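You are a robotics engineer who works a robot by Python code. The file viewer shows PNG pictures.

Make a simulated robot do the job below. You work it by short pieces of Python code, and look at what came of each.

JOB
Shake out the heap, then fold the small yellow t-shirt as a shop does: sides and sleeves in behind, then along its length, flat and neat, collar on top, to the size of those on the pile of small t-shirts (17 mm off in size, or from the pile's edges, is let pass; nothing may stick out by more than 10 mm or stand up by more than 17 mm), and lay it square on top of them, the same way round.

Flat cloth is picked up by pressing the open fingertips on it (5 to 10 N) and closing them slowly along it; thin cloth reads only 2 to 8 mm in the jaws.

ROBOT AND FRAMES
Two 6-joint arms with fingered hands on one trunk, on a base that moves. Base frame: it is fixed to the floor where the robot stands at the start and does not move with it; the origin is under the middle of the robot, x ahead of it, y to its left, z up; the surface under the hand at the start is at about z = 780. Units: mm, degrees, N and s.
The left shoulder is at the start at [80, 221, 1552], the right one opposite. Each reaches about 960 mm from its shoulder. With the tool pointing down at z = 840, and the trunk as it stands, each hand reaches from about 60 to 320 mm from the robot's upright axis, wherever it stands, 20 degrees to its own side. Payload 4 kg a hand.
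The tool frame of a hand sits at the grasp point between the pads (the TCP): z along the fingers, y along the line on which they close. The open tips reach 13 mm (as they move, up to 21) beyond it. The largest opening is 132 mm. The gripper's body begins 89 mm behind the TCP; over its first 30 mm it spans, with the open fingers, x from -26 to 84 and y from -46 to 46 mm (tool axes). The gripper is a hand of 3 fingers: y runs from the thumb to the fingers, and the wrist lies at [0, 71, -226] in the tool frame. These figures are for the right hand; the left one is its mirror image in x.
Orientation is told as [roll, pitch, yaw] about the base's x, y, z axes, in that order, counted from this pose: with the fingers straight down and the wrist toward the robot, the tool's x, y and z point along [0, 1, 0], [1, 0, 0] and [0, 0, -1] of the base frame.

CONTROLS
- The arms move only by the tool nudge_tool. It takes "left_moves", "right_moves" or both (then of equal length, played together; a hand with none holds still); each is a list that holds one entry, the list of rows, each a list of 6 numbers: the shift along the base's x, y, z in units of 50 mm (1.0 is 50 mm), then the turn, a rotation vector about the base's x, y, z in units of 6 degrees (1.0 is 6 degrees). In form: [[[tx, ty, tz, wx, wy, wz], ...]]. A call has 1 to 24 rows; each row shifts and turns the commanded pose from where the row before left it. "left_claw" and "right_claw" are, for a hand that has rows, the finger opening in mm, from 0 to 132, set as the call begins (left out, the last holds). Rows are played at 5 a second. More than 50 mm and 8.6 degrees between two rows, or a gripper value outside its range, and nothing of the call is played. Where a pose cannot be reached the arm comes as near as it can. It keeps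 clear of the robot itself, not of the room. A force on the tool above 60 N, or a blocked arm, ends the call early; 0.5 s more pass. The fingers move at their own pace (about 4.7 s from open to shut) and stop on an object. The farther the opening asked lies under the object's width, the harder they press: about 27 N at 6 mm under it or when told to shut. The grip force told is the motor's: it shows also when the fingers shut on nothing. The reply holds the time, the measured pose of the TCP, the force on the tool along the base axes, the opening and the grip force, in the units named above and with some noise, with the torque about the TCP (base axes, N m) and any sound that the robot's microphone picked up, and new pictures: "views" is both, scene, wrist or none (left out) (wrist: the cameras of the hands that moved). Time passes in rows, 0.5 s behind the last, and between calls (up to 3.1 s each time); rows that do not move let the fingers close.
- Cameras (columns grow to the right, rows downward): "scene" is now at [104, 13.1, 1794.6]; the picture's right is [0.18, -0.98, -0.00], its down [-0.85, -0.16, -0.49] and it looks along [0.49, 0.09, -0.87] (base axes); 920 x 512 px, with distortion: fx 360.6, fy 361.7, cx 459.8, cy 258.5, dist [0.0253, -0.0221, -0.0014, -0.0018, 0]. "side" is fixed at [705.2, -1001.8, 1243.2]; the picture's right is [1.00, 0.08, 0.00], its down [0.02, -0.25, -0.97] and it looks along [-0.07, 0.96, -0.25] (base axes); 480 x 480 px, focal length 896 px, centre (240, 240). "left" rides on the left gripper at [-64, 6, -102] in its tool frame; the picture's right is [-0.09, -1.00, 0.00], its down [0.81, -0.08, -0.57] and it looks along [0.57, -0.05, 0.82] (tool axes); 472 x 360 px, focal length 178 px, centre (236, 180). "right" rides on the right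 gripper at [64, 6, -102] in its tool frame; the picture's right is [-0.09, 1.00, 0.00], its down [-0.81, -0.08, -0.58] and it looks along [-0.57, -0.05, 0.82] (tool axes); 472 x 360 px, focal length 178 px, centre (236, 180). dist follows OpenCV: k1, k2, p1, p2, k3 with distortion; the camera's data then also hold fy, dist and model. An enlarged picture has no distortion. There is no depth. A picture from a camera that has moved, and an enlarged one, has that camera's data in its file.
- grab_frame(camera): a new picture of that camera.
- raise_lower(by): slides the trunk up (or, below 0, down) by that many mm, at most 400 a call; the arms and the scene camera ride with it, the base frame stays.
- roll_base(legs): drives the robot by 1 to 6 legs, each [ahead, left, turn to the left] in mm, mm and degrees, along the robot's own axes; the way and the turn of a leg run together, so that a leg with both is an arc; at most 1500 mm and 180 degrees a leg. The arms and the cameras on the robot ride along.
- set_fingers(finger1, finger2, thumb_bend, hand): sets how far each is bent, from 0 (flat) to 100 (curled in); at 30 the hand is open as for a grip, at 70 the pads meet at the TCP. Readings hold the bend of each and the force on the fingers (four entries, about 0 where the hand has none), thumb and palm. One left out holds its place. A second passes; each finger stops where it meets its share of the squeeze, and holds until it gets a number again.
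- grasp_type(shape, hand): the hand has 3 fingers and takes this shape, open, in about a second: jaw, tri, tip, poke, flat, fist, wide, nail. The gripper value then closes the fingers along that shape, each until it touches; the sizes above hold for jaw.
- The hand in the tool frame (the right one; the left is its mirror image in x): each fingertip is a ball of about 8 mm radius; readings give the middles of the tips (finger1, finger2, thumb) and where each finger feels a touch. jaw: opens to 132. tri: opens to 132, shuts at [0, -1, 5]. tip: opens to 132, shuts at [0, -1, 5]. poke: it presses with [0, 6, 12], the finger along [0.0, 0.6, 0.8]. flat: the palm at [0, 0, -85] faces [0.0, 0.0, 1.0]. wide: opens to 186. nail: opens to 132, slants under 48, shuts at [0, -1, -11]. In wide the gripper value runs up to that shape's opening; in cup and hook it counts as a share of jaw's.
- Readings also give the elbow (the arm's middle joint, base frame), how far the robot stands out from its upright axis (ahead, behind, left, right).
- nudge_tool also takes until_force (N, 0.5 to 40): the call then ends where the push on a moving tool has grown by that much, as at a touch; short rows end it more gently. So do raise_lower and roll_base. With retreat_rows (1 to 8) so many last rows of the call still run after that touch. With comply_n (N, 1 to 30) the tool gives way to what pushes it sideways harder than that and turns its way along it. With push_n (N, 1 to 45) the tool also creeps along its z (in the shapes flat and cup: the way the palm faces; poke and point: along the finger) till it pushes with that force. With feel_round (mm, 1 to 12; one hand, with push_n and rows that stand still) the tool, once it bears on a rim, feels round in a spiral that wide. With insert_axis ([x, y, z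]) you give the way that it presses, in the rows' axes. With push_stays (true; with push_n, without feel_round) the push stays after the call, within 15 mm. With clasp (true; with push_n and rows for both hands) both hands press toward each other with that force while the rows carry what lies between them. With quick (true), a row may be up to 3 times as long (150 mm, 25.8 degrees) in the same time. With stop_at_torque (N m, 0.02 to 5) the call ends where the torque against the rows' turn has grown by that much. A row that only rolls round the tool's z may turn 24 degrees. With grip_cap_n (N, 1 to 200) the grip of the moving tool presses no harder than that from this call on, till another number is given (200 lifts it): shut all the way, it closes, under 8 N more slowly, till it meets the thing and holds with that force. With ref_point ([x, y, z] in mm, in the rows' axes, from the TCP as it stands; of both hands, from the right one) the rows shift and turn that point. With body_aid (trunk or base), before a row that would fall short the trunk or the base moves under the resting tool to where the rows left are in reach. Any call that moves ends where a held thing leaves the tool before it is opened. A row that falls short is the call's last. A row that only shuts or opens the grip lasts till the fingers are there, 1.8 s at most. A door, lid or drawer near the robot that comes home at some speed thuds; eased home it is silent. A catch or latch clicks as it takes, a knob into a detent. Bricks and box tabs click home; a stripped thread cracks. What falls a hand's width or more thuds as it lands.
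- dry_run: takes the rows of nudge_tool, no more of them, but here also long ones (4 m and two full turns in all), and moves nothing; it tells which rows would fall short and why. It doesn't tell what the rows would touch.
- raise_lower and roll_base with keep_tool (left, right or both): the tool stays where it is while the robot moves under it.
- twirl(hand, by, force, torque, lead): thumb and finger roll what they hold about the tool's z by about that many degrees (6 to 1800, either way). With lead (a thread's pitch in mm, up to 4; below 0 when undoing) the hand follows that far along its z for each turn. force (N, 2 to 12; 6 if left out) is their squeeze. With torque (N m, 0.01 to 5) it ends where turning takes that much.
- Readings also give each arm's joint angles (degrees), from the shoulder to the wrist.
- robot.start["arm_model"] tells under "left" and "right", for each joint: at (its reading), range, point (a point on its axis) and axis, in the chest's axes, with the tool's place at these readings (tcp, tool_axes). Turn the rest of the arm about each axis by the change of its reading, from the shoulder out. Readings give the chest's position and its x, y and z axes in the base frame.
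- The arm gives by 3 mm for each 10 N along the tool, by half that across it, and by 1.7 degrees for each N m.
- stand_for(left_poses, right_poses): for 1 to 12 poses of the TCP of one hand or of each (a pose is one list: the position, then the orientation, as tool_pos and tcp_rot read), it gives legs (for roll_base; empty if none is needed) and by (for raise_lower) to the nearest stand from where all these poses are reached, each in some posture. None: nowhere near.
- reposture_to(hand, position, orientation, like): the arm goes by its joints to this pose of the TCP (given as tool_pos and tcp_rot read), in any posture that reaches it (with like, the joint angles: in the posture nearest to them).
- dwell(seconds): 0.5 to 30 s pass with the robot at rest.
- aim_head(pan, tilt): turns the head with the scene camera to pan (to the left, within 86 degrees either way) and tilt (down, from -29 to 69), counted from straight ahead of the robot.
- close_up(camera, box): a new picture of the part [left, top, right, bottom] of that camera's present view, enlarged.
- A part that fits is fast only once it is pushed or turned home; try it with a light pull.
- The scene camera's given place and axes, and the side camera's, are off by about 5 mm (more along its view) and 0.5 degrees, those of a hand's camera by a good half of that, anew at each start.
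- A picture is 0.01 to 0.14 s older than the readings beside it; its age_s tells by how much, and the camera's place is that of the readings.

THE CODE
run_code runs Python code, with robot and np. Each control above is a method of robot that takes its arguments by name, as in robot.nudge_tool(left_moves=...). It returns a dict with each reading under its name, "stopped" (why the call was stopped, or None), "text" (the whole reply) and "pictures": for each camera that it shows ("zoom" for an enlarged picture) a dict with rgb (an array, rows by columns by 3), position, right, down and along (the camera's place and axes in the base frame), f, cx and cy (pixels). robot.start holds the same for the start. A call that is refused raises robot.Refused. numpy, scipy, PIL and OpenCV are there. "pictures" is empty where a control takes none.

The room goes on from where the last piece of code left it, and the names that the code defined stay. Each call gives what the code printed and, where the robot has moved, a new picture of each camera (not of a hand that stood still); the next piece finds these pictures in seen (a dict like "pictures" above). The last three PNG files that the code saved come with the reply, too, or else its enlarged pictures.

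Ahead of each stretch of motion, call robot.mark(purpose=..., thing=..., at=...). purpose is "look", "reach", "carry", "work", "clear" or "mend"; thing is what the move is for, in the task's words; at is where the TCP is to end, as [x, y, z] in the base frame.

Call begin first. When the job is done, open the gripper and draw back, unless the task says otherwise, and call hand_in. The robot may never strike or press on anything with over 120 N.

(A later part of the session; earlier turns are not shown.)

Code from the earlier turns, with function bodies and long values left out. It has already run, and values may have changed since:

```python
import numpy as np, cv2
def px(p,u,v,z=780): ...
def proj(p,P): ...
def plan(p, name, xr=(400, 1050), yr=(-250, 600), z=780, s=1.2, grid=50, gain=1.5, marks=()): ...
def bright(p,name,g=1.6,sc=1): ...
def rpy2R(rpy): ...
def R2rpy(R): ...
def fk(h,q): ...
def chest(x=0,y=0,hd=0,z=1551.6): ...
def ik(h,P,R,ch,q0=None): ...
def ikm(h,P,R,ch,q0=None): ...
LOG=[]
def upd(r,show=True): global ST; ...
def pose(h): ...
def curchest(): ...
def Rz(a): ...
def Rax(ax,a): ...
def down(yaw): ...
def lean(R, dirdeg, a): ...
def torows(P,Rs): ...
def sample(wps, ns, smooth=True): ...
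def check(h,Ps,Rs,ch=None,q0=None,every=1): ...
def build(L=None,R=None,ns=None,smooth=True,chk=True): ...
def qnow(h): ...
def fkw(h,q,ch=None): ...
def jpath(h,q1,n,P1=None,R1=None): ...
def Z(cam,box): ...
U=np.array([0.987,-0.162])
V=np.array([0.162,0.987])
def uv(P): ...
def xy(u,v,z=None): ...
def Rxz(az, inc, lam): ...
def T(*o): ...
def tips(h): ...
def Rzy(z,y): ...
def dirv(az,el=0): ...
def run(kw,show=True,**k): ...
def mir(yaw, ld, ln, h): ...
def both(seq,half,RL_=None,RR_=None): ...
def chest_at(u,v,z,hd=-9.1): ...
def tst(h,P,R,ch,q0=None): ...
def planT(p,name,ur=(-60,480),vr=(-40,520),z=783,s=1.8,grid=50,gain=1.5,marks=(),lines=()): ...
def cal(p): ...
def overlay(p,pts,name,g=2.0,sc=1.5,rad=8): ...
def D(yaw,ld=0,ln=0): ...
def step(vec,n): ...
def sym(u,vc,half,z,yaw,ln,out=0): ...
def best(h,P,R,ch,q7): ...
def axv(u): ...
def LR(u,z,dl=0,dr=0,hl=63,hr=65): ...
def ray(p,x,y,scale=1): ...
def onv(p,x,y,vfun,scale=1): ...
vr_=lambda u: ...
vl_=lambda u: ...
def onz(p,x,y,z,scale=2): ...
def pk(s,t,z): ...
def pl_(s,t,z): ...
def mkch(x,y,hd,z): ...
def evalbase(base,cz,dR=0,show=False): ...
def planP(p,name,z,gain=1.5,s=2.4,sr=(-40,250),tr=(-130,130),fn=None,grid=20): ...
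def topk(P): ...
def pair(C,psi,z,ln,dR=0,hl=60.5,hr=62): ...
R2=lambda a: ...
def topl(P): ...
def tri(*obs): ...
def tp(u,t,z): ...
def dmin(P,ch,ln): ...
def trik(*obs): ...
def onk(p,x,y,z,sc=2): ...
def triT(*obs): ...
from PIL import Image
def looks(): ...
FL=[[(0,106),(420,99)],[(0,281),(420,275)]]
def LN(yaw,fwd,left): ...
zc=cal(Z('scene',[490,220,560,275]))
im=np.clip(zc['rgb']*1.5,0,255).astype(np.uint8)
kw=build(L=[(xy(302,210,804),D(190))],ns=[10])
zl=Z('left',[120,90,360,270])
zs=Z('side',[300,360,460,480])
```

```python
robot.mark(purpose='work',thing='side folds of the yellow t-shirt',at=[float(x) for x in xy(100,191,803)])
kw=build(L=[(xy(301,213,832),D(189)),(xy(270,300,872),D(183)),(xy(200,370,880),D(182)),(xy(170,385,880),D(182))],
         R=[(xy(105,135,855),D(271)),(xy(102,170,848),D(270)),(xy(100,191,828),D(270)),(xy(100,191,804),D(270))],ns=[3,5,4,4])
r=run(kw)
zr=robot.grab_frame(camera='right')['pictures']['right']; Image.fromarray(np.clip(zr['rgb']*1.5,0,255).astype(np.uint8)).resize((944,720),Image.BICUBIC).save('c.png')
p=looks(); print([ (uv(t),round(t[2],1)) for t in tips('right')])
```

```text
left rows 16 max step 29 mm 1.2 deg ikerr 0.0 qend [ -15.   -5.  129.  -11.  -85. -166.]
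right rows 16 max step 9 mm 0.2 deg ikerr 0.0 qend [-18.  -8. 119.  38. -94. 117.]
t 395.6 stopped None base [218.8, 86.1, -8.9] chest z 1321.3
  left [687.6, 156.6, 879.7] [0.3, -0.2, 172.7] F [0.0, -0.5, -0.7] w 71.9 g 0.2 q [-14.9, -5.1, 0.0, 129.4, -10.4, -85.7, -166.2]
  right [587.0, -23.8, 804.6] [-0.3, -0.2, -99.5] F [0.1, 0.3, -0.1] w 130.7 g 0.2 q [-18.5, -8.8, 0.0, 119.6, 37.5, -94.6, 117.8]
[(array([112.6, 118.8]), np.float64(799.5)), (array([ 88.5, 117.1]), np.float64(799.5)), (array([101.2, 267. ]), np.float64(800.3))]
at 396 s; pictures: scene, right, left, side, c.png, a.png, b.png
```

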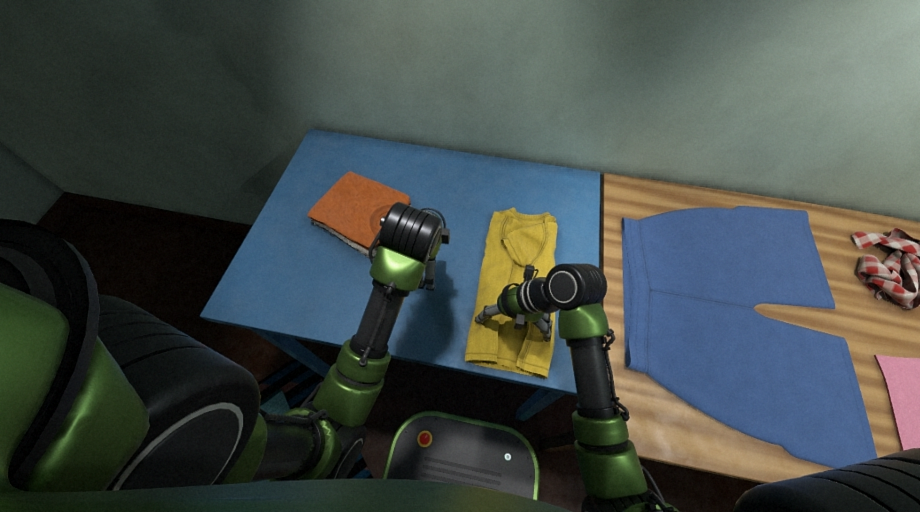

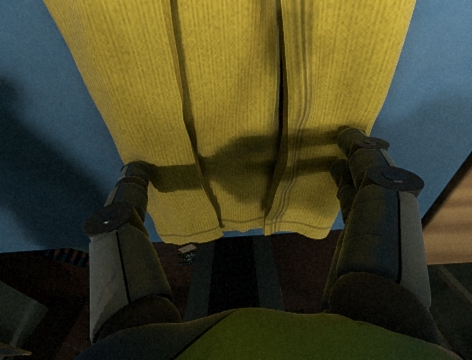

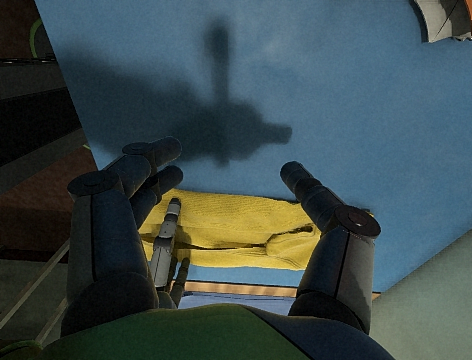

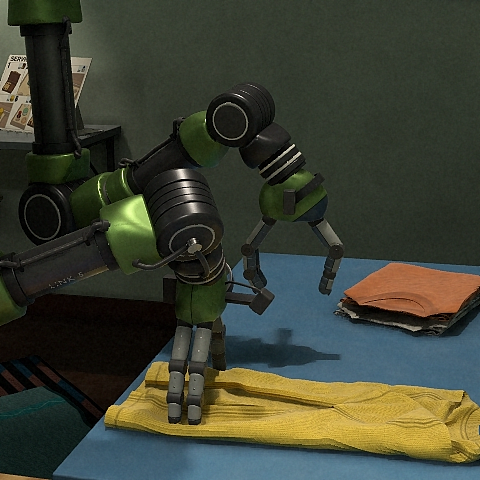

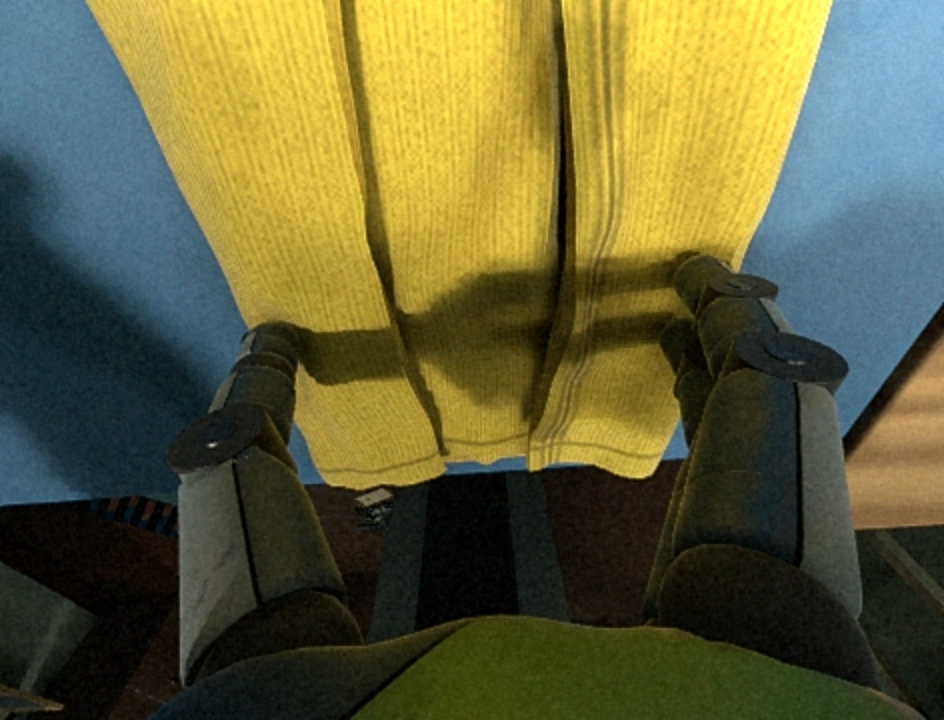

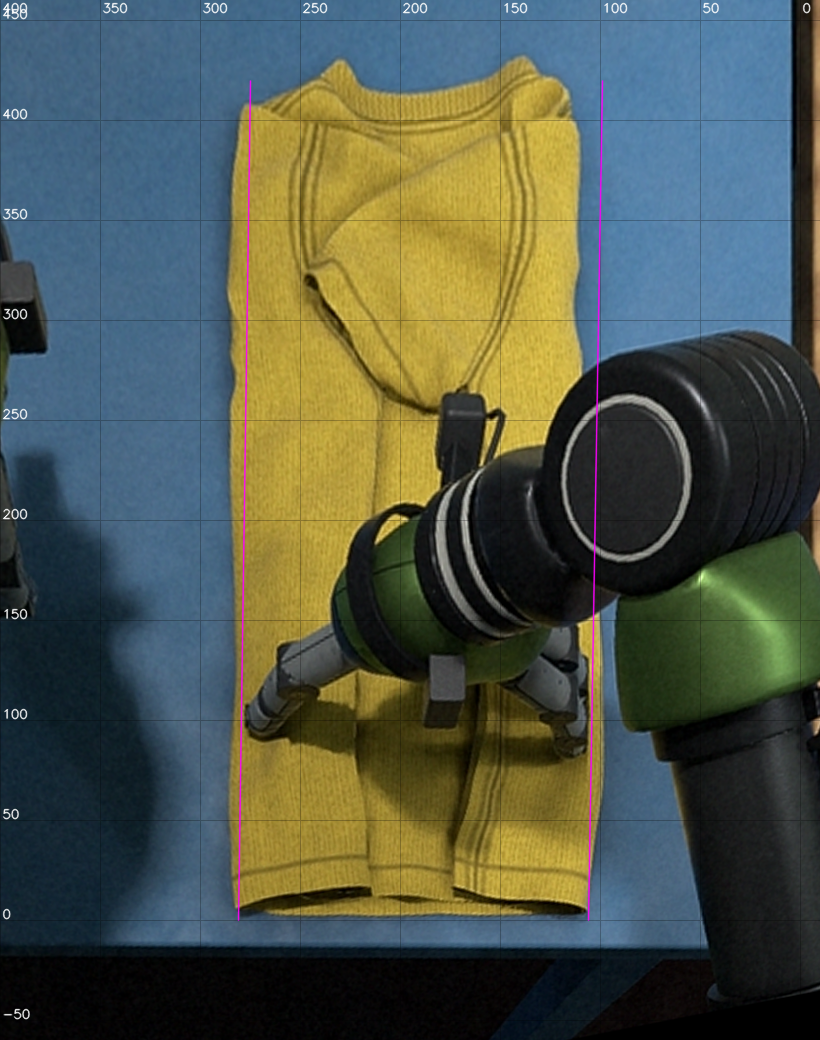

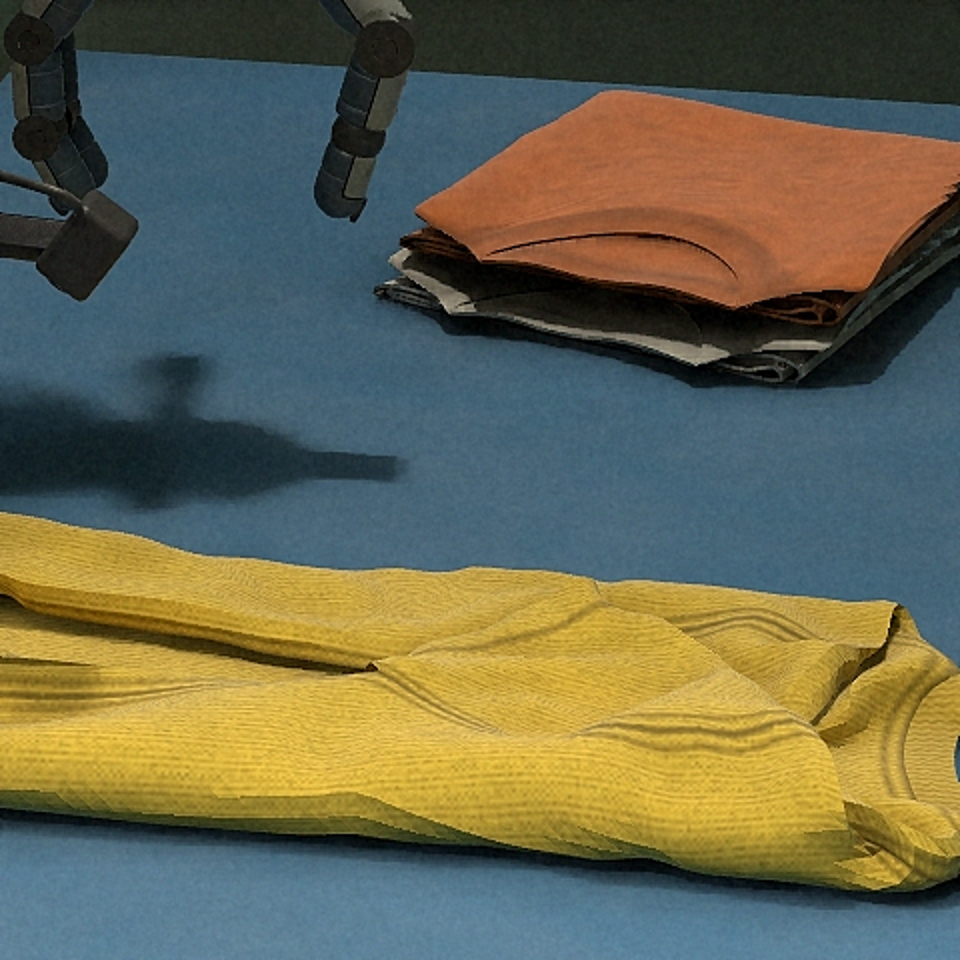

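```python
kw=build(R=[(xy(100,192,802.5),D(270)),(xy(100,194,802),D(270)),(xy(100,194,802),D(270))],ns=[2,3,2])
r=run(kw,right_claw=100)
zr=robot.grab_frame(camera='right')['pictures']['right']; Image.fromarray(np.clip(zr['rgb']*1.5,0,255).astype(np.uint8)).resize((944,720),Image.BICUBIC).save('c.png')
p=cal(Z('scene',[420,180,630,410]))
planT(p,'a.png',ur=(-60,460),vr=(-10,400),z=787,s=2.0,gain=1.3,lines=FL); print([ (uv(t),round(t[2],1)) for t in tips('right')])
```

```text
right rows 7 max step 1 mm 0.2 deg ikerr 0.0 qend [-19.  -8. 118.  38. -94. 117.]
t 397.5 stopped None base [218.8, 86.1, -8.9] chest z 1321.3
  left [687.5, 156.5, 879.6] [0.2, -0.3, 172.7] F [0.1, -0.5, -0.5] w 71.9 g 0.0 q [-15.0, -5.1, 0.0, 129.4, -10.4, -85.7, -166.2]
  right [587.1, -21.1, 801.6] [0.1, -0.1, -99.5] F [0.2, -0.3, 0.2] w 31.1 g 1.8 q [-19.0, -9.1, 0.0, 119.4, 37.2, -93.6, 117.5]
[(array([111.7, 171.7]), np.float64(796.9)), (array([ 88.1, 170.8]), np.float64(796.9)), (array([ 99.3, 216.3]), np.float64(798.5))]
at 398 s; pictures: scene, right, side, c.png, a.png
```

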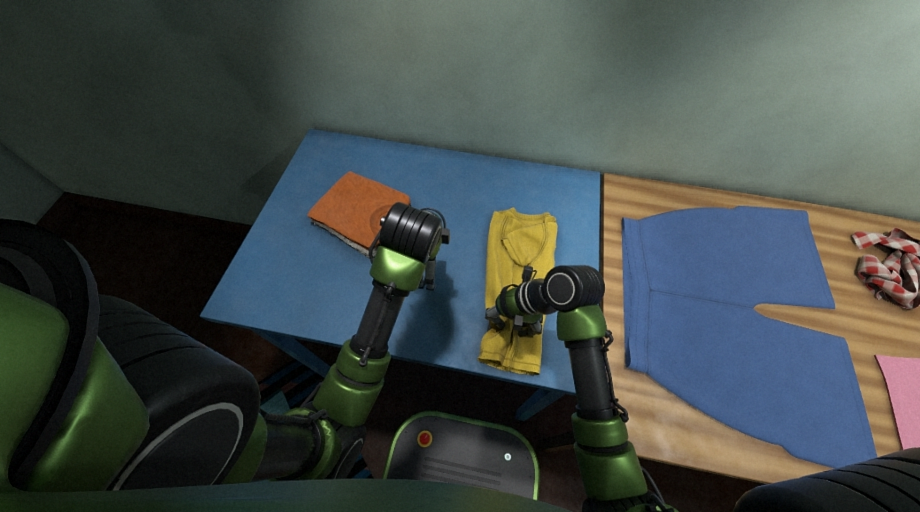

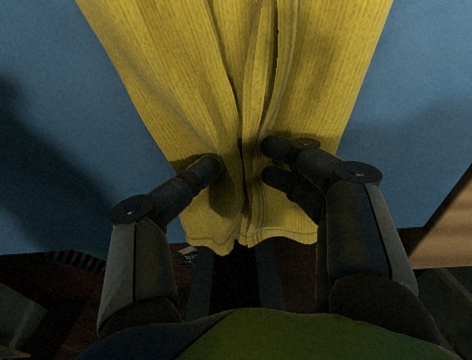

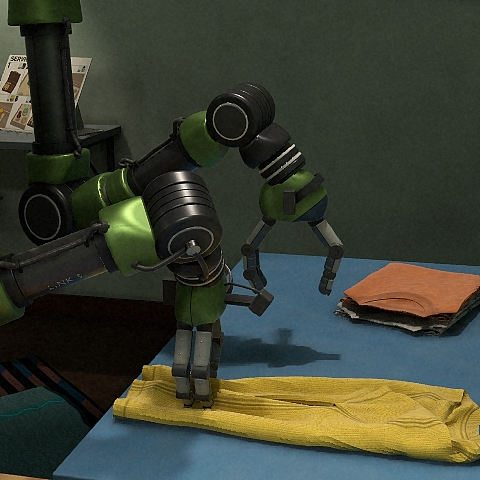

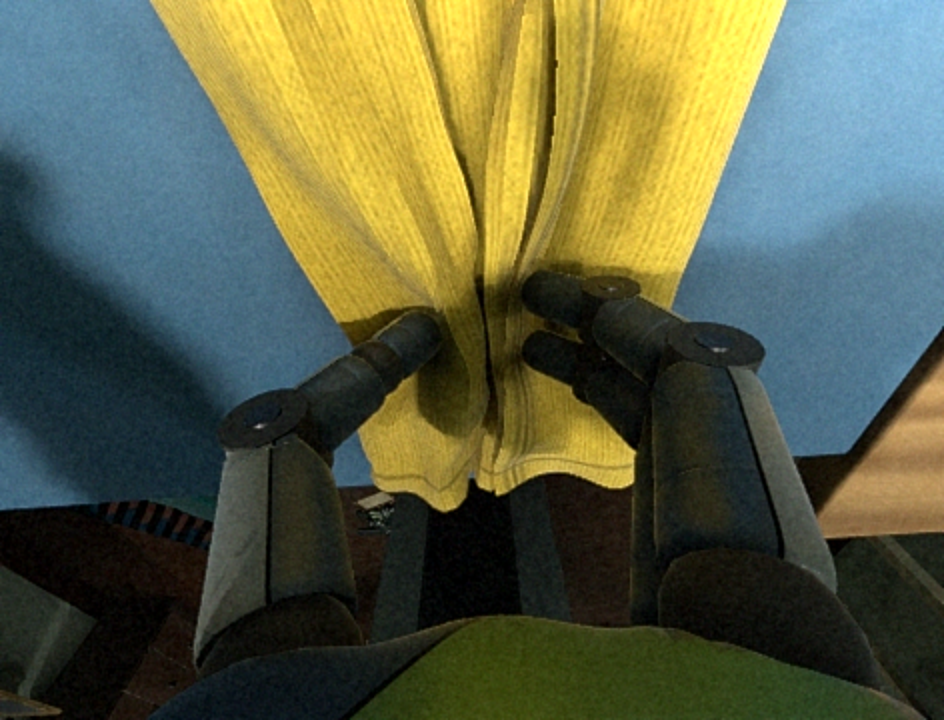

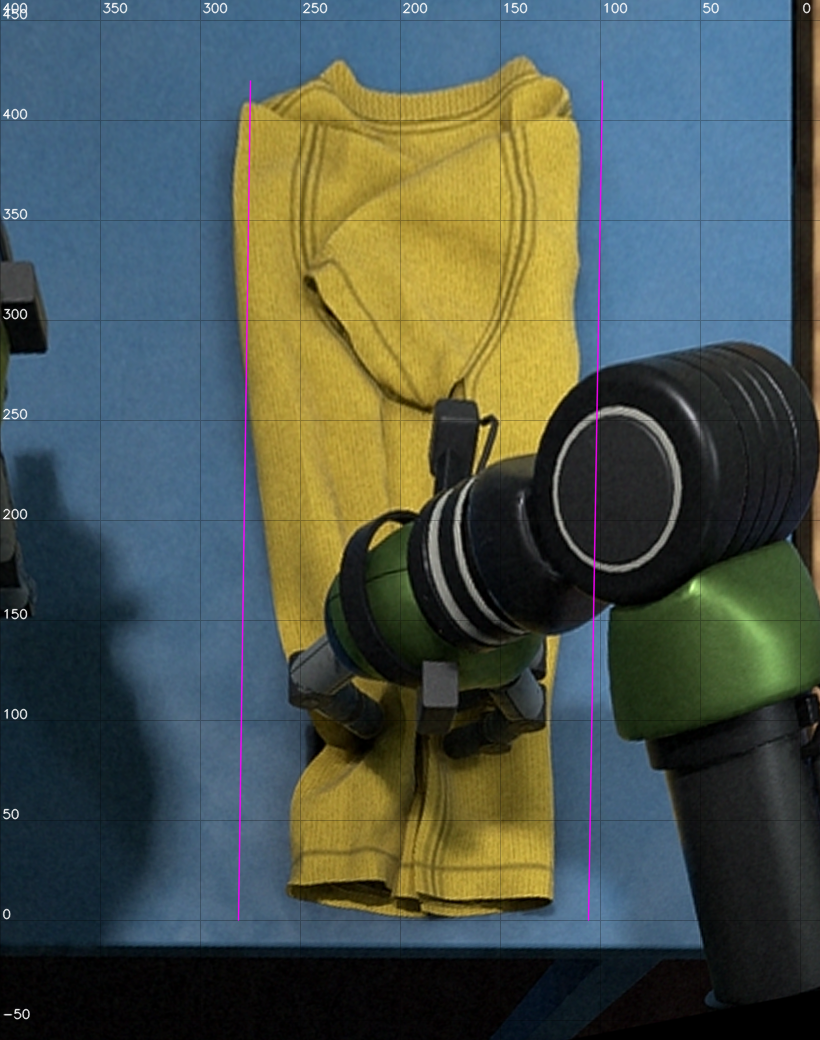

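```python
robot.mark(purpose='mend',thing='side folds of the yellow t-shirt',at=[float(x) for x in xy(100,196,802)])
kw=build(R=[(xy(100,196,801.5),D(270)),(xy(100,196,801.5),D(270))],ns=[8,6])
r=run(kw,right_claw=116)
zr=robot.grab_frame(camera='right')['pictures']['right']; Image.fromarray(np.clip(zr['rgb']*1.5,0,255).astype(np.uint8)).resize((944,720),Image.BICUBIC).save('c.png')
p=cal(Z('scene',[420,180,630,410]))
planT(p,'a.png',ur=(-60,460),vr=(-10,400),z=787,s=2.0,gain=1.3,lines=FL); print([ (uv(t),round(t[2],1)) for t in tips('right')])
```

```text
right rows 14 max step 0 mm 0.0 deg ikerr 0.0 qend [-19.  -8. 118.  37. -94. 117.]
t 401.2 stopped None base [218.8, 86.1, -8.9] chest z 1321.3
  left [687.5, 156.5, 879.6] [0.2, -0.3, 172.7] F [-0.2, -0.5, -0.8] w 71.9 g 0.0 q [-15.0, -5.1, 0.0, 129.4, -10.4, -85.7, -166.2]
  right [587.5, -19.5, 802.0] [0.0, 0.4, -99.0] F [0.2, -0.1, -0.5] w 116.8 g 0.1 q [-18.9, -8.9, 0.0, 119.2, 37.9, -93.8, 117.2]
[(array([112.1, 129.8]), np.float64(796.8)), (array([ 88.6, 129.6]), np.float64(795.3)), (array([ 99.2, 263. ]), np.float64(798.6))]
at 401 s; pictures: scene, right, side, c.png, a.png
```

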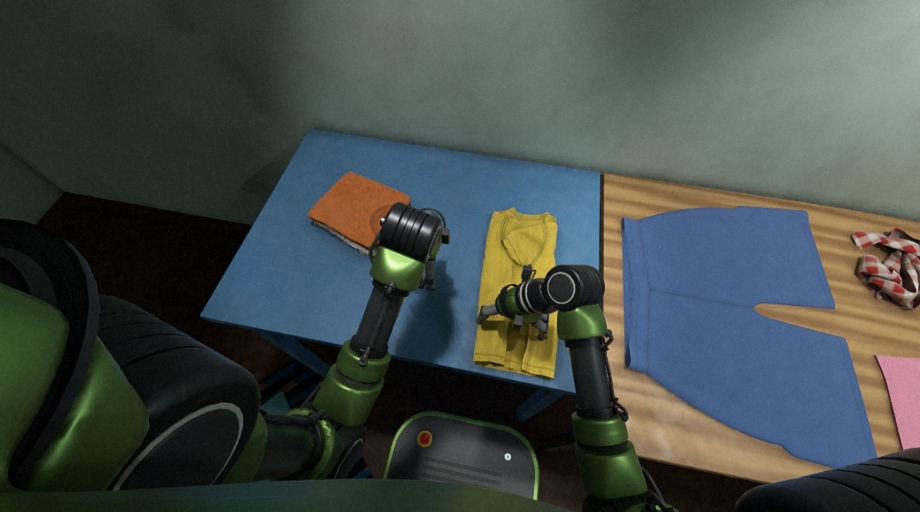

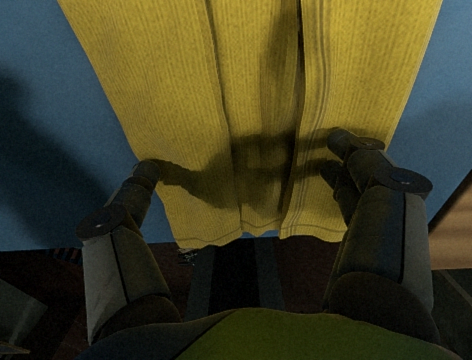

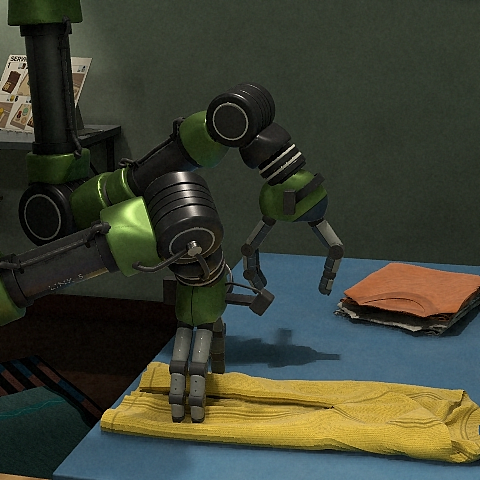

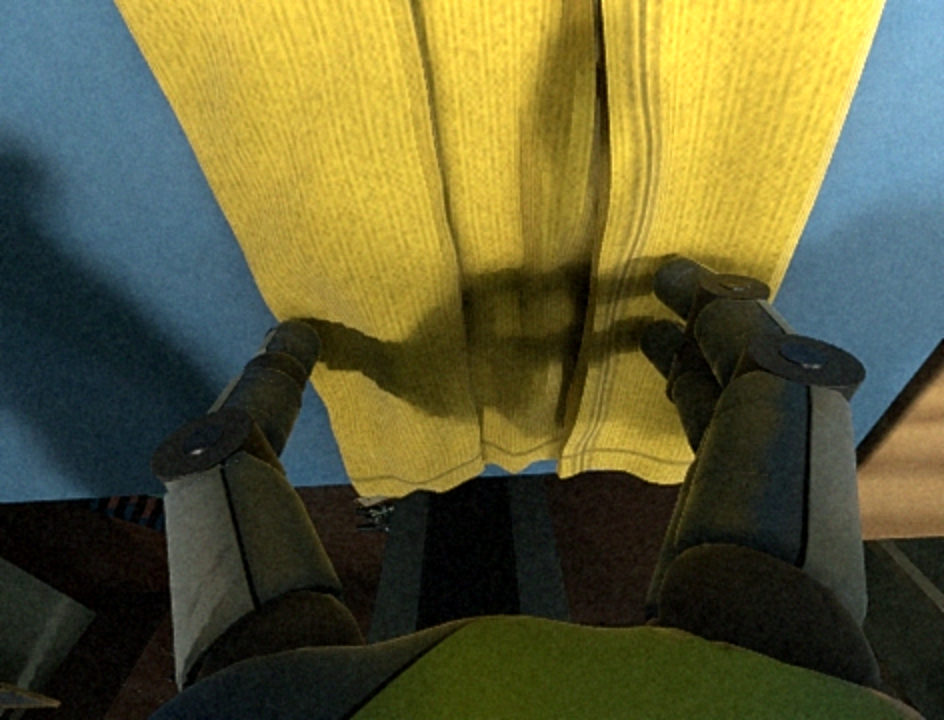

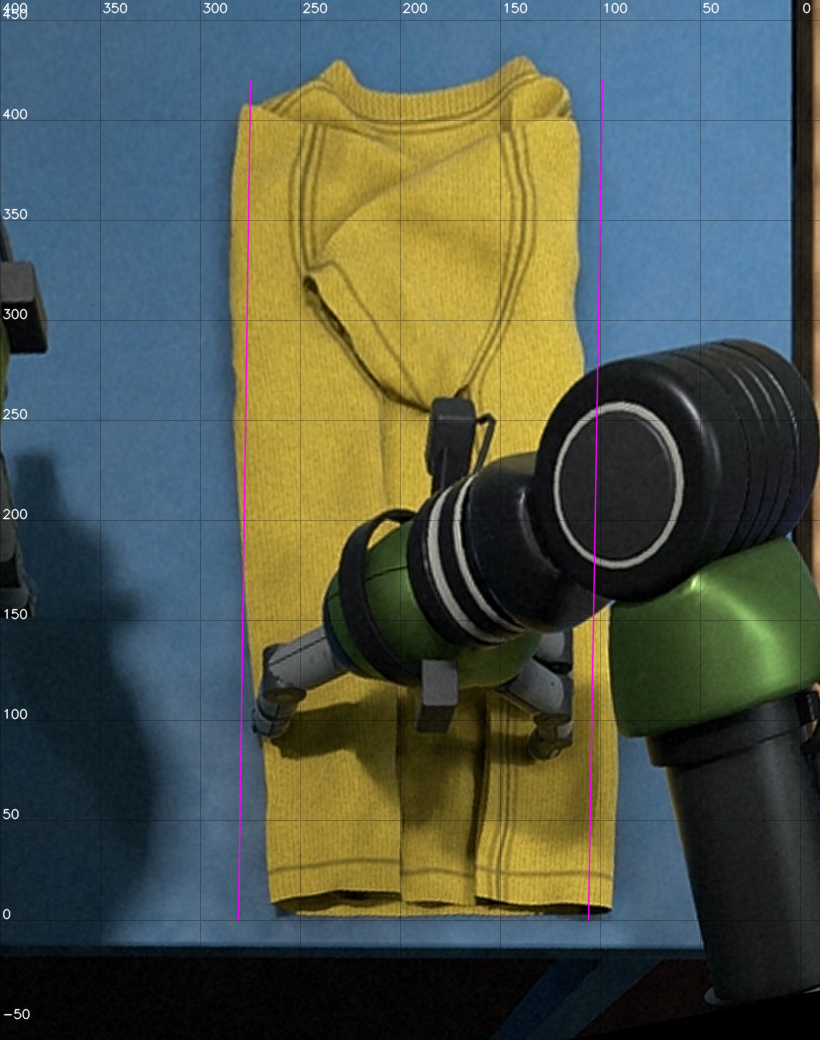

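```python
def ori(rpy):
    R=rpy2R(rpy); z=R[:,2]; y=R[:,1]
    fw=np.degrees(np.arcsin(np.dot(z[:2],U[:2]))); lf=np.degrees(np.arcsin(np.dot(z[:2],V[:2])))
    yaw=np.degrees(np.arctan2(np.dot(y[:2],V[:2]),np.dot(y[:2],U[:2])))%360
    return '%3.0f f%3.0f l%3.0f'%(yaw,fw,lf)
for i,l in enumerate(LOG):
    if 'left_tool_pos' not in l or l['clock']<140 or l['clock']>275: continue
    s='%3d t%5.1f '%(i,l['clock'])
    for h in('left','right'):
        P=np.array(l[h+'_tool_pos']); a=uv(P)
        s+='| %4.0f %4.0f %5.1f %s w%4.0f Fz%4.1f q7%5.0f'%(a[0],a[1],P[2],ori(l[h+'_tcp_rot']),l[h+'_width'],l[h+'_contact_force'][2],l[h+'_joint angles'][6])
    print(s, [round(x) for x in l['robot x, y, heading']], round(l['chest position'][2]))
```

```text
41 t140.8 |   18  185 804.2  90 f -0 l  0 w   0 Fz-0.3 q7  128|  382  173 805.7 260 f -0 l  0 w   0 Fz 0.4 q7  109 [182, 45, -9] 1321
 42 t142.0 |   18  185 797.8  90 f -0 l  0 w   0 Fz 0.2 q7  127|  382  174 799.8 260 f -0 l  0 w   0 Fz 1.0 q7  108 [182, 45, -9] 1321
 43 t144.8 |   45  178 835.4  90 f  0 l  0 w   0 Fz-0.6 q7  130|  345  170 850.1 260 f -0 l  0 w   0 Fz-0.4 q7  117 [182, 45, -9] 1321
 44 t148.5 |  200  465 879.4 122 f  0 l -0 w  25 Fz-0.4 q7  122|  320  269 798.0 260 f -0 l  0 w   0 Fz 0.1 q7  119 [182, 45, -9] 1321
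 45 t150.7 |  288  436 850.2 128 f  0 l  0 w  25 Fz-0.9 q7  127|  170  215 880.1 260 f  1 l -0 w  27 Fz-0.1 q7  134 [182, 45, -9] 1321
 46 t153.2 |  288  433 799.7 127 f -0 l  0 w  25 Fz-0.1 q7  121|   50  364 800.2 270 f -0 l -0 w  28 Fz 0.3 q7  141 [182, 45, -9] 1321
 47 t154.4 |  288  433 795.3 127 f  0 l -0 w  25 Fz 5.0 q7  121|   50  364 795.0 270 f -0 l -0 w  28 Fz 6.9 q7  140 [182, 45, -9] 1322
 48 t156.4 |  288  433 794.1 127 f  0 l  0 w   0 Fz 4.9 q7  121|   50  350 796.0 270 f -0 l  0 w   0 Fz 5.3 q7  139 [182, 45, -9] 1321
 49 t158.3 |  311  438 824.0 110 f -0 l -0 w   0 Fz-0.3 q7  108|   50  342 813.5 270 f -0 l  4 w   0 Fz-0.6 q7  138 [182, 45, -9] 1321
 50 t163.1 |  313  216 813.0  85 f  0 l 26 w   0 Fz-0.6 q7  110|   52  254 806.4 270 f  0 l 34 w   0 Fz-0.2 q7  103 [182, 45, -9] 1321
 51 t164.5 |  313  197 812.7  85 f -0 l 26 w   0 Fz-0.6 q7  112|   51  246 807.0 270 f  0 l 34 w   0 Fz 0.3 q7  102 [182, 45, -9] 1321
 52 t167.8 |  317  185 850.3 100 f -0 l -0 w  22 Fz 0.0 q7  121|   36  250 845.6 270 f  0 l -0 w  22 Fz-0.5 q7  136 [182, 45, -9] 1321
 53 t170.4 |  371  365 869.4 120 f  0 l  0 w   0 Fz-0.3 q7  123|  240   79 868.7 255 f -0 l  0 w   0 Fz-0.1 q7  123 [182, 45, -9] 1321
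 54 t173.6 |  311  292 804.5  90 f -0 l  0 w   0 Fz-0.6 q7  102|  305  169 804.7 270 f  0 l  0 w   0 Fz-0.1 q7  107 [182, 45, -9] 1321
 55 t175.4 |  310  280 799.9  90 f  0 l  0 w   0 Fz-0.6 q7  102|  305  173 803.0 270 f -0 l -0 w   0 Fz 0.3 q7  107 [182, 45, -9] 1321
 56 t180.6 |  140  281 799.9  90 f -0 l -0 w   0 Fz-0.7 q7  110|  120  163 800.5 270 f  0 l -0 w   0 Fz 0.1 q7  117 [182, 45, -9] 1321
 57 t185.8 |    5  286 838.2 180 f  5 l  0 w  35 Fz-0.5 q7 -140|    6  140 835.4 227 f  3 l  3 w  36 Fz-0.2 q7  163 [182, 45, -9] 1321
 58 t188.2 |    3  278 801.7 180 f  5 l  0 w  35 Fz-0.3 q7 -136|   12  135 801.8 225 f  3 l  3 w  36 Fz 0.1 q7  162 [182, 45, -9] 1321
 59 t189.6 |    4  278 794.5 180 f  5 l -0 w  36 Fz 4.4 q7 -136|   12  136 795.7 225 f  3 l  3 w  37 Fz 5.4 q7  162 [182, 45, -9] 1322
 60 t191.8 |   20  278 796.7 180 f  5 l -0 w  15 Fz 4.8 q7 -139|   25  149 796.4 225 f  3 l  3 w   3 Fz 5.0 q7  164 [182, 45, -9] 1321
 61 t194.4 |   16  278 791.1 180 f -5 l -0 w  12 Fz 4.7 q7 -146|   25  148 795.7 225 f  3 l  3 w   2 Fz 4.9 q7  164 [182, 45, -9] 1321
 62 t196.1 |   19  278 824.2 180 f -2 l  0 w  10 Fz-1.1 q7 -147|   27  149 823.8 223 f  2 l  2 w   2 Fz-0.1 q7  168 [182, 45, -9] 1321
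 63 t201.0 |  391  302 831.4 182 f -8 l  0 w  10 Fz 0.1 q7 -167|  381  174 831.9 210 f -8 l -0 w   2 Fz-0.2 q7  166 [182, 45, -9] 1321
 64 t203.4 |  380  305 822.9 182 f -8 l -0 w  10 Fz-0.3 q7 -166|  354  173 825.2 210 f -8 l -0 w   2 Fz 0.2 q7  167 [182, 45, -9] 1321
 65 t208.6 |  379  305 827.4 182 f -8 l  0 w  10 Fz-0.6 q7 -167|  353  172 827.6 211 f -8 l -0 w   2 Fz 0.4 q7  167 [182, 45, -9] 1321
 66 t210.1 |  380  304 827.8 182 f -2 l -0 w  28 Fz-0.8 q7 -165|  361  172 827.3 210 f -2 l  0 w  27 Fz 0.1 q7  167 [182, 45, -9] 1321
 67 t212.5 |  433  309 818.9 182 f 13 l  0 w  28 Fz-0.7 q7 -162|  427  177 818.7 208 f 13 l  4 w  27 Fz-0.2 q7  164 [182, 45, -9] 1321
 68 t215.1 |  205  285 872.4 187 f 11 l  1 w  36 Fz-0.7 q7 -152|  221  167 872.4 215 f 10 l  4 w  36 Fz-0.1 q7  167 [182, 45, -9] 1321
 69 t218.7 |  205  283 872.4 187 f 11 l  1 w  36 Fz-0.5 q7 -146|  221  164 872.7 214 f 10 l  4 w  36 Fz-0.6 q7  157 [245, 86, 12] 1321
 70 t222.6 |  299  341 797.2 180 f  0 l -0 w  70 Fz-0.1 q7 -164|  325  138 796.6 198 f -0 l  0 w  70 Fz-0.1 q7  170 [245, 86, 12] 1321
 71 t225.8 |  303  302 809.6 183 f -0 l  0 w  70 Fz-0.4 q7 -155|  325  138 796.7 198 f -0 l  0 w  70 Fz-0.1 q7  170 [245, 86, 12] 1321
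 72 t228.1 |  333  328 805.9 178 f  0 l -0 w  70 Fz 0.1 q7 -165|  351  160 806.2 199 f -0 l  0 w  70 Fz 0.9 q7  172 [245, 86, 12] 1321
 73 t229.6 |  333  328 800.4 178 f -0 l -0 w  70 Fz 7.7 q7 -165|  351  160 800.6 199 f -0 l  0 w  69 Fz 4.9 q7  172 [245, 86, 12] 1321
 74 t232.0 |  291  326 800.0 179 f  0 l -0 w  70 Fz10.7 q7 -162|  311  150 801.0 199 f  0 l -0 w  70 Fz 8.9 q7  171 [245, 86, 12] 1322
 75 t233.3 |  265  315 847.0 182 f  4 l  1 w  36 Fz-1.0 q7 -158|  286  156 850.1 202 f  4 l  1 w  38 Fz-0.3 q7  169 [245, 86, 12] 1321
 76 t235.4 |  205  287 804.5 188 f 11 l  1 w  38 Fz 0.2 q7 -140|  219  159 804.7 206 f 10 l  5 w  38 Fz-0.1 q7  163 [245, 86, 12] 1321
 77 t236.5 |  207  287 799.3 188 f 11 l  1 w  38 Fz 1.8 q7 -140|  220  160 799.0 206 f 10 l  5 w  39 Fz 1.5 q7  163 [245, 86, 12] 1321
 78 t239.6 |  220  289 798.1 188 f 11 l  1 w   3 Fz 5.0 q7 -140|  233  166 797.4 206 f 10 l  5 w   3 Fz 3.7 q7  164 [245, 86, 12] 1321
 79 t242.0 |  266  294 937.6 187 f 12 l  2 w   3 Fz-1.4 q7 -153|  283  172 938.2 207 f 12 l  4 w   3 Fz-0.8 q7  168 [245, 86, 12] 1321
 80 t246.3 |  229  317 1049.7 236 f  9 l 14 w   2 Fz-0.8 q7 -132|  330  248 1050.5 236 f  9 l 13 w   3 Fz-0.5 q7  159 [245, 86, 12] 1321
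 81 t249.3 |  225  485 1050.1 253 f  5 l 16 w   2 Fz-1.2 q7 -132|  341  448 1050.3 252 f  5 l 15 w   3 Fz-0.7 q7  159 [289, 107, 29] 1321
 82 t255.0 |  290  692 852.4 252 f -3 l-10 w   2 Fz 0.6 q7 -126|  406  656 851.9 251 f -3 l -9 w   3 Fz 0.7 q7  157 [289, 107, 29] 1321
 83 t259.6 |  326  703 1057.6 225 f 10 l 10 w   2 Fz-1.1 q7 -157|  414  617 1058.2 241 f  8 l 11 w   3 Fz-0.7 q7  168 [289, 107, 29] 1321
 84 t262.8 |  416  244 1057.3 187 f 14 l  2 w   2 Fz-1.0 q7 -156|  432  122 1057.8 202 f 13 l  3 w   3 Fz-0.3 q7  168 [219, 86, -9] 1321
 85 t269.4 |  248  241 808.5 186 f 20 l  2 w   2 Fz-0.2 q7 -130|  261  119 808.6 202 f 19 l  5 w   3 Fz-0.3 q7  164 [219, 86, -9] 1321
 86 t271.2 |  242  240 810.2 186 f 20 l  2 w  36 Fz-0.5 q7 -130|  255  118 810.3 202 f 19 l  5 w  36 Fz-0.4 q7  165 [219, 86, -9] 1321
 87 t273.9 |  406  319 875.2 211 f  4 l  0 w  36 Fz-0.5 q7 -132|  424   52 874.8 211 f  4 l  0 w  36 Fz 0.0 q7  149 [219, 86, -9] 1321
at 401 s; pictures: none, as the robot has not moved
```

```python
am=robot.start['arm_model']; print(str(am['right'])[:1500])
def minyaw(h,P,ch,f=0,l=0,q7=160,y0=180):
    for y in range(y0,250,2):
        q,e,_=ik(h,P,LN(y,f+1e-6,l),ch,[-10,0,110,0,-70,q7])
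        if e<0.5 and abs(q[-1])<172: return y,np.round(q).astype(int).tolist()
    return None
for b in [(218.8,86.1,-8.9),(200,86,5),(200,86,12),(190,70,20),(220,86,20),(200,60,29)]:
    ch=mkch(*b,1321)
    print(b)
    print('  R hem',minyaw('right',xy(15,115,797),ch,3),' mid',minyaw('right',xy(200,125,960),ch,0),' far',minyaw('right',xy(370,132,825),ch,-8),' open',minyaw('right',xy(395,128,800),ch,0))
    print('  L hem',minyaw('left',xy(15,243,797),ch,3,q7=-150),' mid',minyaw('left',xy(200,252,960),ch,0,q7=-150),' far',minyaw('left',xy(370,260,825),ch,-8,q7=-150),' open',minyaw('left',xy(395,264,800),ch,0,q7=-150))
```

```text
{'at': [2.02, 47.11, 0.0, 29.16, -1.45, -116.09, -2.18], 'range': [[-107.0, 107.0], [-66.0, 124.0], [0.0, 0.0], [2.0, 147.0], [-164.0, 164.0], [-115.0, 115.0], [-172.0, 172.0]], 'point': [[73.6, -221.3, 104.0], [74.0, -221.3, 0.4], [156.7, -224.1, -75.9], [375.3, -231.8, -225.9], [472.7, -235.2, -288.4], [698.7, -243.1, -342.7], [654.1, -243.1, -396.7]], 'axis': [[0.0039, 0.0003, -1.0], [-0.0352, -0.9994, -0.0004], [0.0, 0.0, 0.0], [-0.0352, -0.9994, -0.0004], [0.9717, -0.0341, -0.2338], [-0.0293, -0.9993, 0.0243], [-0.6379, 0.0, -0.7701]], 'slides': [False, False, False, False, False, False, False], 'tcp': [629.5, -243.1, -568.8], 'tool_axes': [[0.0, 1.0, 0.0], [1.0, 0.0, 0.0064], [0.0064, 0.0, -1.0]]}
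(218.8, 86.1, -8.9)
  R hem (210, [-22, -35, 136, 4, -58, 171])  mid (206, [-12, 8, 130, 9, -99, 171])  far (200, [-9, 27, 78, 8, -73, 170])  open (198, [-9, 25, 75, 6, -61, 170])
  L hem (180, [-58, -18, 125, -35, -82, -126])  mid (180, [-32, 14, 121, -20, -100, -158])  far (180, [-21, 32, 70, -11, -72, -159])  open (180, [-21, 30, 67, -15, -60, -157])
(200, 86, 5)
  R hem (208, [-6, -43, 139, 5, -54, 171])  mid (204, [4, 3, 136, 9, -100, 171])  far (198, [6, 22, 86, 8, -77, 171])  open (196, [7, 19, 84, 6, -64, 171])
  L hem (180, [-61, -10, 118, -30, -78, -135])  mid (180, [-42, 23, 108, -17, -94, -159])  far (180, [-33, 48, 41, -11, -59, -158])  open (180, [-33, 47, 37, -16, -47, -154])
(200, 86, 12)
  R hem (206, [4, -48, 140, 7, -50, 168])  mid (202, [13, 0, 140, 9, -101, 171])  far (196, [15, 18, 92, 7, -78, 172])  open (194, [15, 15, 90, 5, -66, 172])
  L hem (180, [-65, -7, 115, -29, -76, -138])  mid (180, [-48, 26, 103, -16, -92, -160])  far None  open None
(190, 70, 20)
  R hem (204, [11, -51, 141, 4, -48, 172])  mid (202, [22, -3, 143, 9, -101, 171])  far (196, [23, 15, 96, 7, -80, 172])  open (194, [23, 13, 93, 6, -67, 172])
  L hem (180, [-66, -4, 113, -25, -73, -144])  mid (180, [-52, 29, 97, -14, -89, -162])  far None  open None
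(220, 86, 20)
  R hem (200, [19, -57, 142, 8, -43, 166])  mid (208, [27, -6, 147, 17, -103, 163])  far (194, [25, 11, 102, 7, -81, 172])  open (192, [25, 9, 99, 5, -68, 172])
  L hem (180, [-71, -5, 114, -28, -76, -139])  mid (180, [-55, 27, 100, -16, -91, -160])  far None  open None
(200, 60, 29)
  R hem (200, [26, -59, 142, 7, -41, 168])  mid (218, [39, -6, 147, 24, -106, 156])  far (194, [34, 10, 103, 7, -81, 172])  open (192, [34, 8, 100, 5, -69, 172])
  L hem (180, [-70, -3, 111, -22, -72, -148])  mid (180, [-58, 32, 93, -12, -86, -164])  far None  open None
at 401 s; pictures: none, as the robot has not moved
```

```python
print(str(am['left'])[:700])
for (bu,bv,hd) in [(-281,240,-8.9),(-281,180,-8.9),(-281,120,-8.9),(-330,180,-8.9),(-281,180,5)]:
    b=xy(bu,bv,0); ch=mkch(b[0],b[1],hd,1321)
    print(bu,bv,hd,np.round(b))
    print('  R hem',minyaw('right',xy(15,115,797),ch,3),' mid',minyaw('right',xy(200,125,960),ch,0),' far',minyaw('right',xy(370,132,825),ch,-8),' open',minyaw('right',xy(395,128,800),ch,0))
    print('  L hem',minyaw('left',xy(15,243,797),ch,3,q7=-150),' mid',minyaw('left',xy(200,252,960),ch,0,q7=-150),' far',minyaw('left',xy(370,260,825),ch,-8,q7=-150),' open',minyaw('left',xy(395,264,800),ch,0,q7=-150))
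ch=curchest()
for f,l in[(0,0),(10,0),(-10,0),(0,10),(0,-10),(0,20)]:
    print(f,l,'R hem',minyaw('right',xy(15,115,797),ch,f,l),'open',minyaw('right',xy(395,128,800),ch,f,l))
```

```text
{'at': [10.62, 46.33, 0.0, 30.46, -7.55, -116.06, -11.51], 'range': [[-107.0, 107.0], [-66.0, 124.0], [0.0, 0.0], [2.0, 147.0], [-164.0, 164.0], [-115.0, 115.0], [-172.0, 172.0]], 'point': [[73.6, 220.4, 104.1], [74.0, 220.4, 0.5], [154.3, 235.4, -76.9], [367.3, 275.3, -229.9], [463.7, 293.3, -291.4], [686.4, 335.0, -343.7], [641.7, 335.0, -397.6]], 'axis': [[-0.0039, -0.0003, 1.0], [0.1842, -0.9829, 0.0004], [0.0, 0.0, 0.0], [0.1842, -0.9829, 0.0004], [-0.9577, -0.1794, 0.2248], [0.1536, -0.9799, -0.1277], [0.6392, 0.0, 0.769]], 'slides': [False, False, False, False, False, False, False], 'tcp': [616.8, 335.0, -569.7], 'tool_axes': [[-0.0001, 1.0, 0.0001], [1.0, 0.0001, 0.0047], [0.0047, 0.
-281 240 -8.9 [219.  86.   0.]
  R hem (210, [-23, -35, 136, 4, -58, 172])  mid (206, [-12, 8, 130, 9, -99, 171])  far (200, [-9, 27, 78, 8, -73, 170])  open (198, [-9, 25, 75, 6, -61, 170])
  L hem (180, [-58, -18, 125, -35, -82, -126])  mid (180, [-32, 14, 121, -20, -100, -158])  far (180, [-21, 32, 70, -11, -72, -159])  open (180, [-21, 30, 67, -15, -60, -157])
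-281 180 -8.9 [209.  27.   0.]
  R hem (222, [-35, -30, 133, 4, -61, 172])  mid (214, [-20, 11, 126, 9, -98, 171])  far (204, [-15, 29, 74, 8, -72, 172])  open (202, [-15, 28, 72, 5, -60, 172])
  L hem (180, [-49, -26, 131, -32, -76, -131])  mid (180, [-24, 11, 126, -15, -99, -164])  far (180, [-15, 29, 75, -8, -73, -165])  open (180, [-15, 27, 73, -10, -61, -164])
-281 120 -8.9 [199. -33.   0.]
  R hem (232, [-44, -23, 129, 4, -64, 172])  mid (220, [-27, 14, 122, 8, -96, 171])  far (210, [-20, 33, 68, 9, -69, 171])  open (208, [-20, 31, 66, 6, -58, 171])
  L hem (180, [-35, -33, 135, -25, -67, -142])  mid (180, [-15, 8, 130, -9, -99, -170])  far (180, [-9, 27, 78, -5, -74, -171])  open (180, [-9, 25, 76, -6, -61, -171])
-330 180 -8.9 [160.  35.   0.]
  R hem (218, [-29, -23, 129, 5, -64, 170])  mid (210, [-18, 16, 118, 7, -95, 172])  far (202, [-14, 38, 59, 7, -65, 172])  open (202, [-13, 37, 56, 7, -54, 170])
  L hem (180, [-40, -20, 127, -27, -73, -140])  mid (180, [-21, 16, 118, -13, -96, -165])  far (180, [-14, 38, 60, -8, -67, -165])  open (180, [-14, 36, 57, -10, -55, -164])
-281 180 5 [209.  27.   0.]
  R hem (226, [-23, -40, 138, 5, -56, 169])  mid (212, [-5, 3, 136, 8, -100, 172])  far (204, [1, 21, 88, 8, -77, 171])  open (202, [1, 18, 86, 6, -65, 171])
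  L hem (180, [-55, -18, 125, -28, -74, -139])  mid (180, [-36, 17, 116, -14, -96, -164])  far (180, [-29, 39, 57, -8, -66, -164])  open (180, [-28, 38, 54, -11, -54, -162])
0 0 R hem (210, [-21, -34, 136, 6, -62, 170]) open (198, [-9, 25, 76, 6, -61, 170])
10 0 R hem (212, [-26, -40, 136, 1, -47, 172]) open (198, [-10, 18, 83, 5, -52, 170])
-10 0 R hem (208, [-17, -27, 133, 9, -76, 172]) open (198, [-8, 32, 66, 8, -68, 171])
0 10 R hem (202, [-11, -36, 136, 17, -58, 169]) open (196, [-5, 24, 76, 17, -60, 170])
0 -10 R hem (216, [-30, -30, 135, -4, -70, 172]) open (200, [-13, 26, 74, -4, -63, 170])
0 20 R hem (192, [-1, -38, 134, 26, -56, 170]) open (192, [-1, 23, 76, 26, -58, 172])
at 401 s; pictures: none, as the robot has not moved
```

```python
robot.mark(purpose='work',thing='hem of the yellow t-shirt',at=[float(x) for x in xy(120,198,801)])
kw=build(R=[(xy(103,196,800.5),D(270)),(xy(120,198,800.5),D(270)),(xy(120,198,835),D(270))],ns=[2,4,3],smooth=False)
r=run(kw)
p=cal(Z('scene',[420,180,630,410]))
planT(p,'a.png',ur=(-60,460),vr=(-10,400),z=787,s=2.0,gain=1.3,lines=FL)
z=Z('side',[80,330,330,480]); Image.fromarray(np.clip(z['rgb']*1.3,0,255).astype(np.uint8)).resize((960,960),Image.BICUBIC).save('b.png')
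```

```text
right rows 9 max step 12 mm 0.2 deg ikerr 0.0 qend [-18.  -4. 120.  38. -99. 120.]
t 403.5 stopped None base [218.8, 86.1, -8.9] chest z 1321.3
  left [687.6, 156.4, 879.9] [0.2, -0.3, 172.7] F [0.0, -0.4, -0.5] w 71.9 g 0.0 q [-15.0, -5.1, 0.0, 129.5, -10.4, -85.8, -166.2]
  right [607.3, -20.7, 834.2] [0.0, -0.1, -99.5] F [0.2, 0.0, -0.5] w 116.8 g 0.0 q [-18.5, -4.5, 0.0, 120.6, 37.8, -98.5, 120.7]
at 403 s; pictures: scene, right, side, a.png, b.png
```

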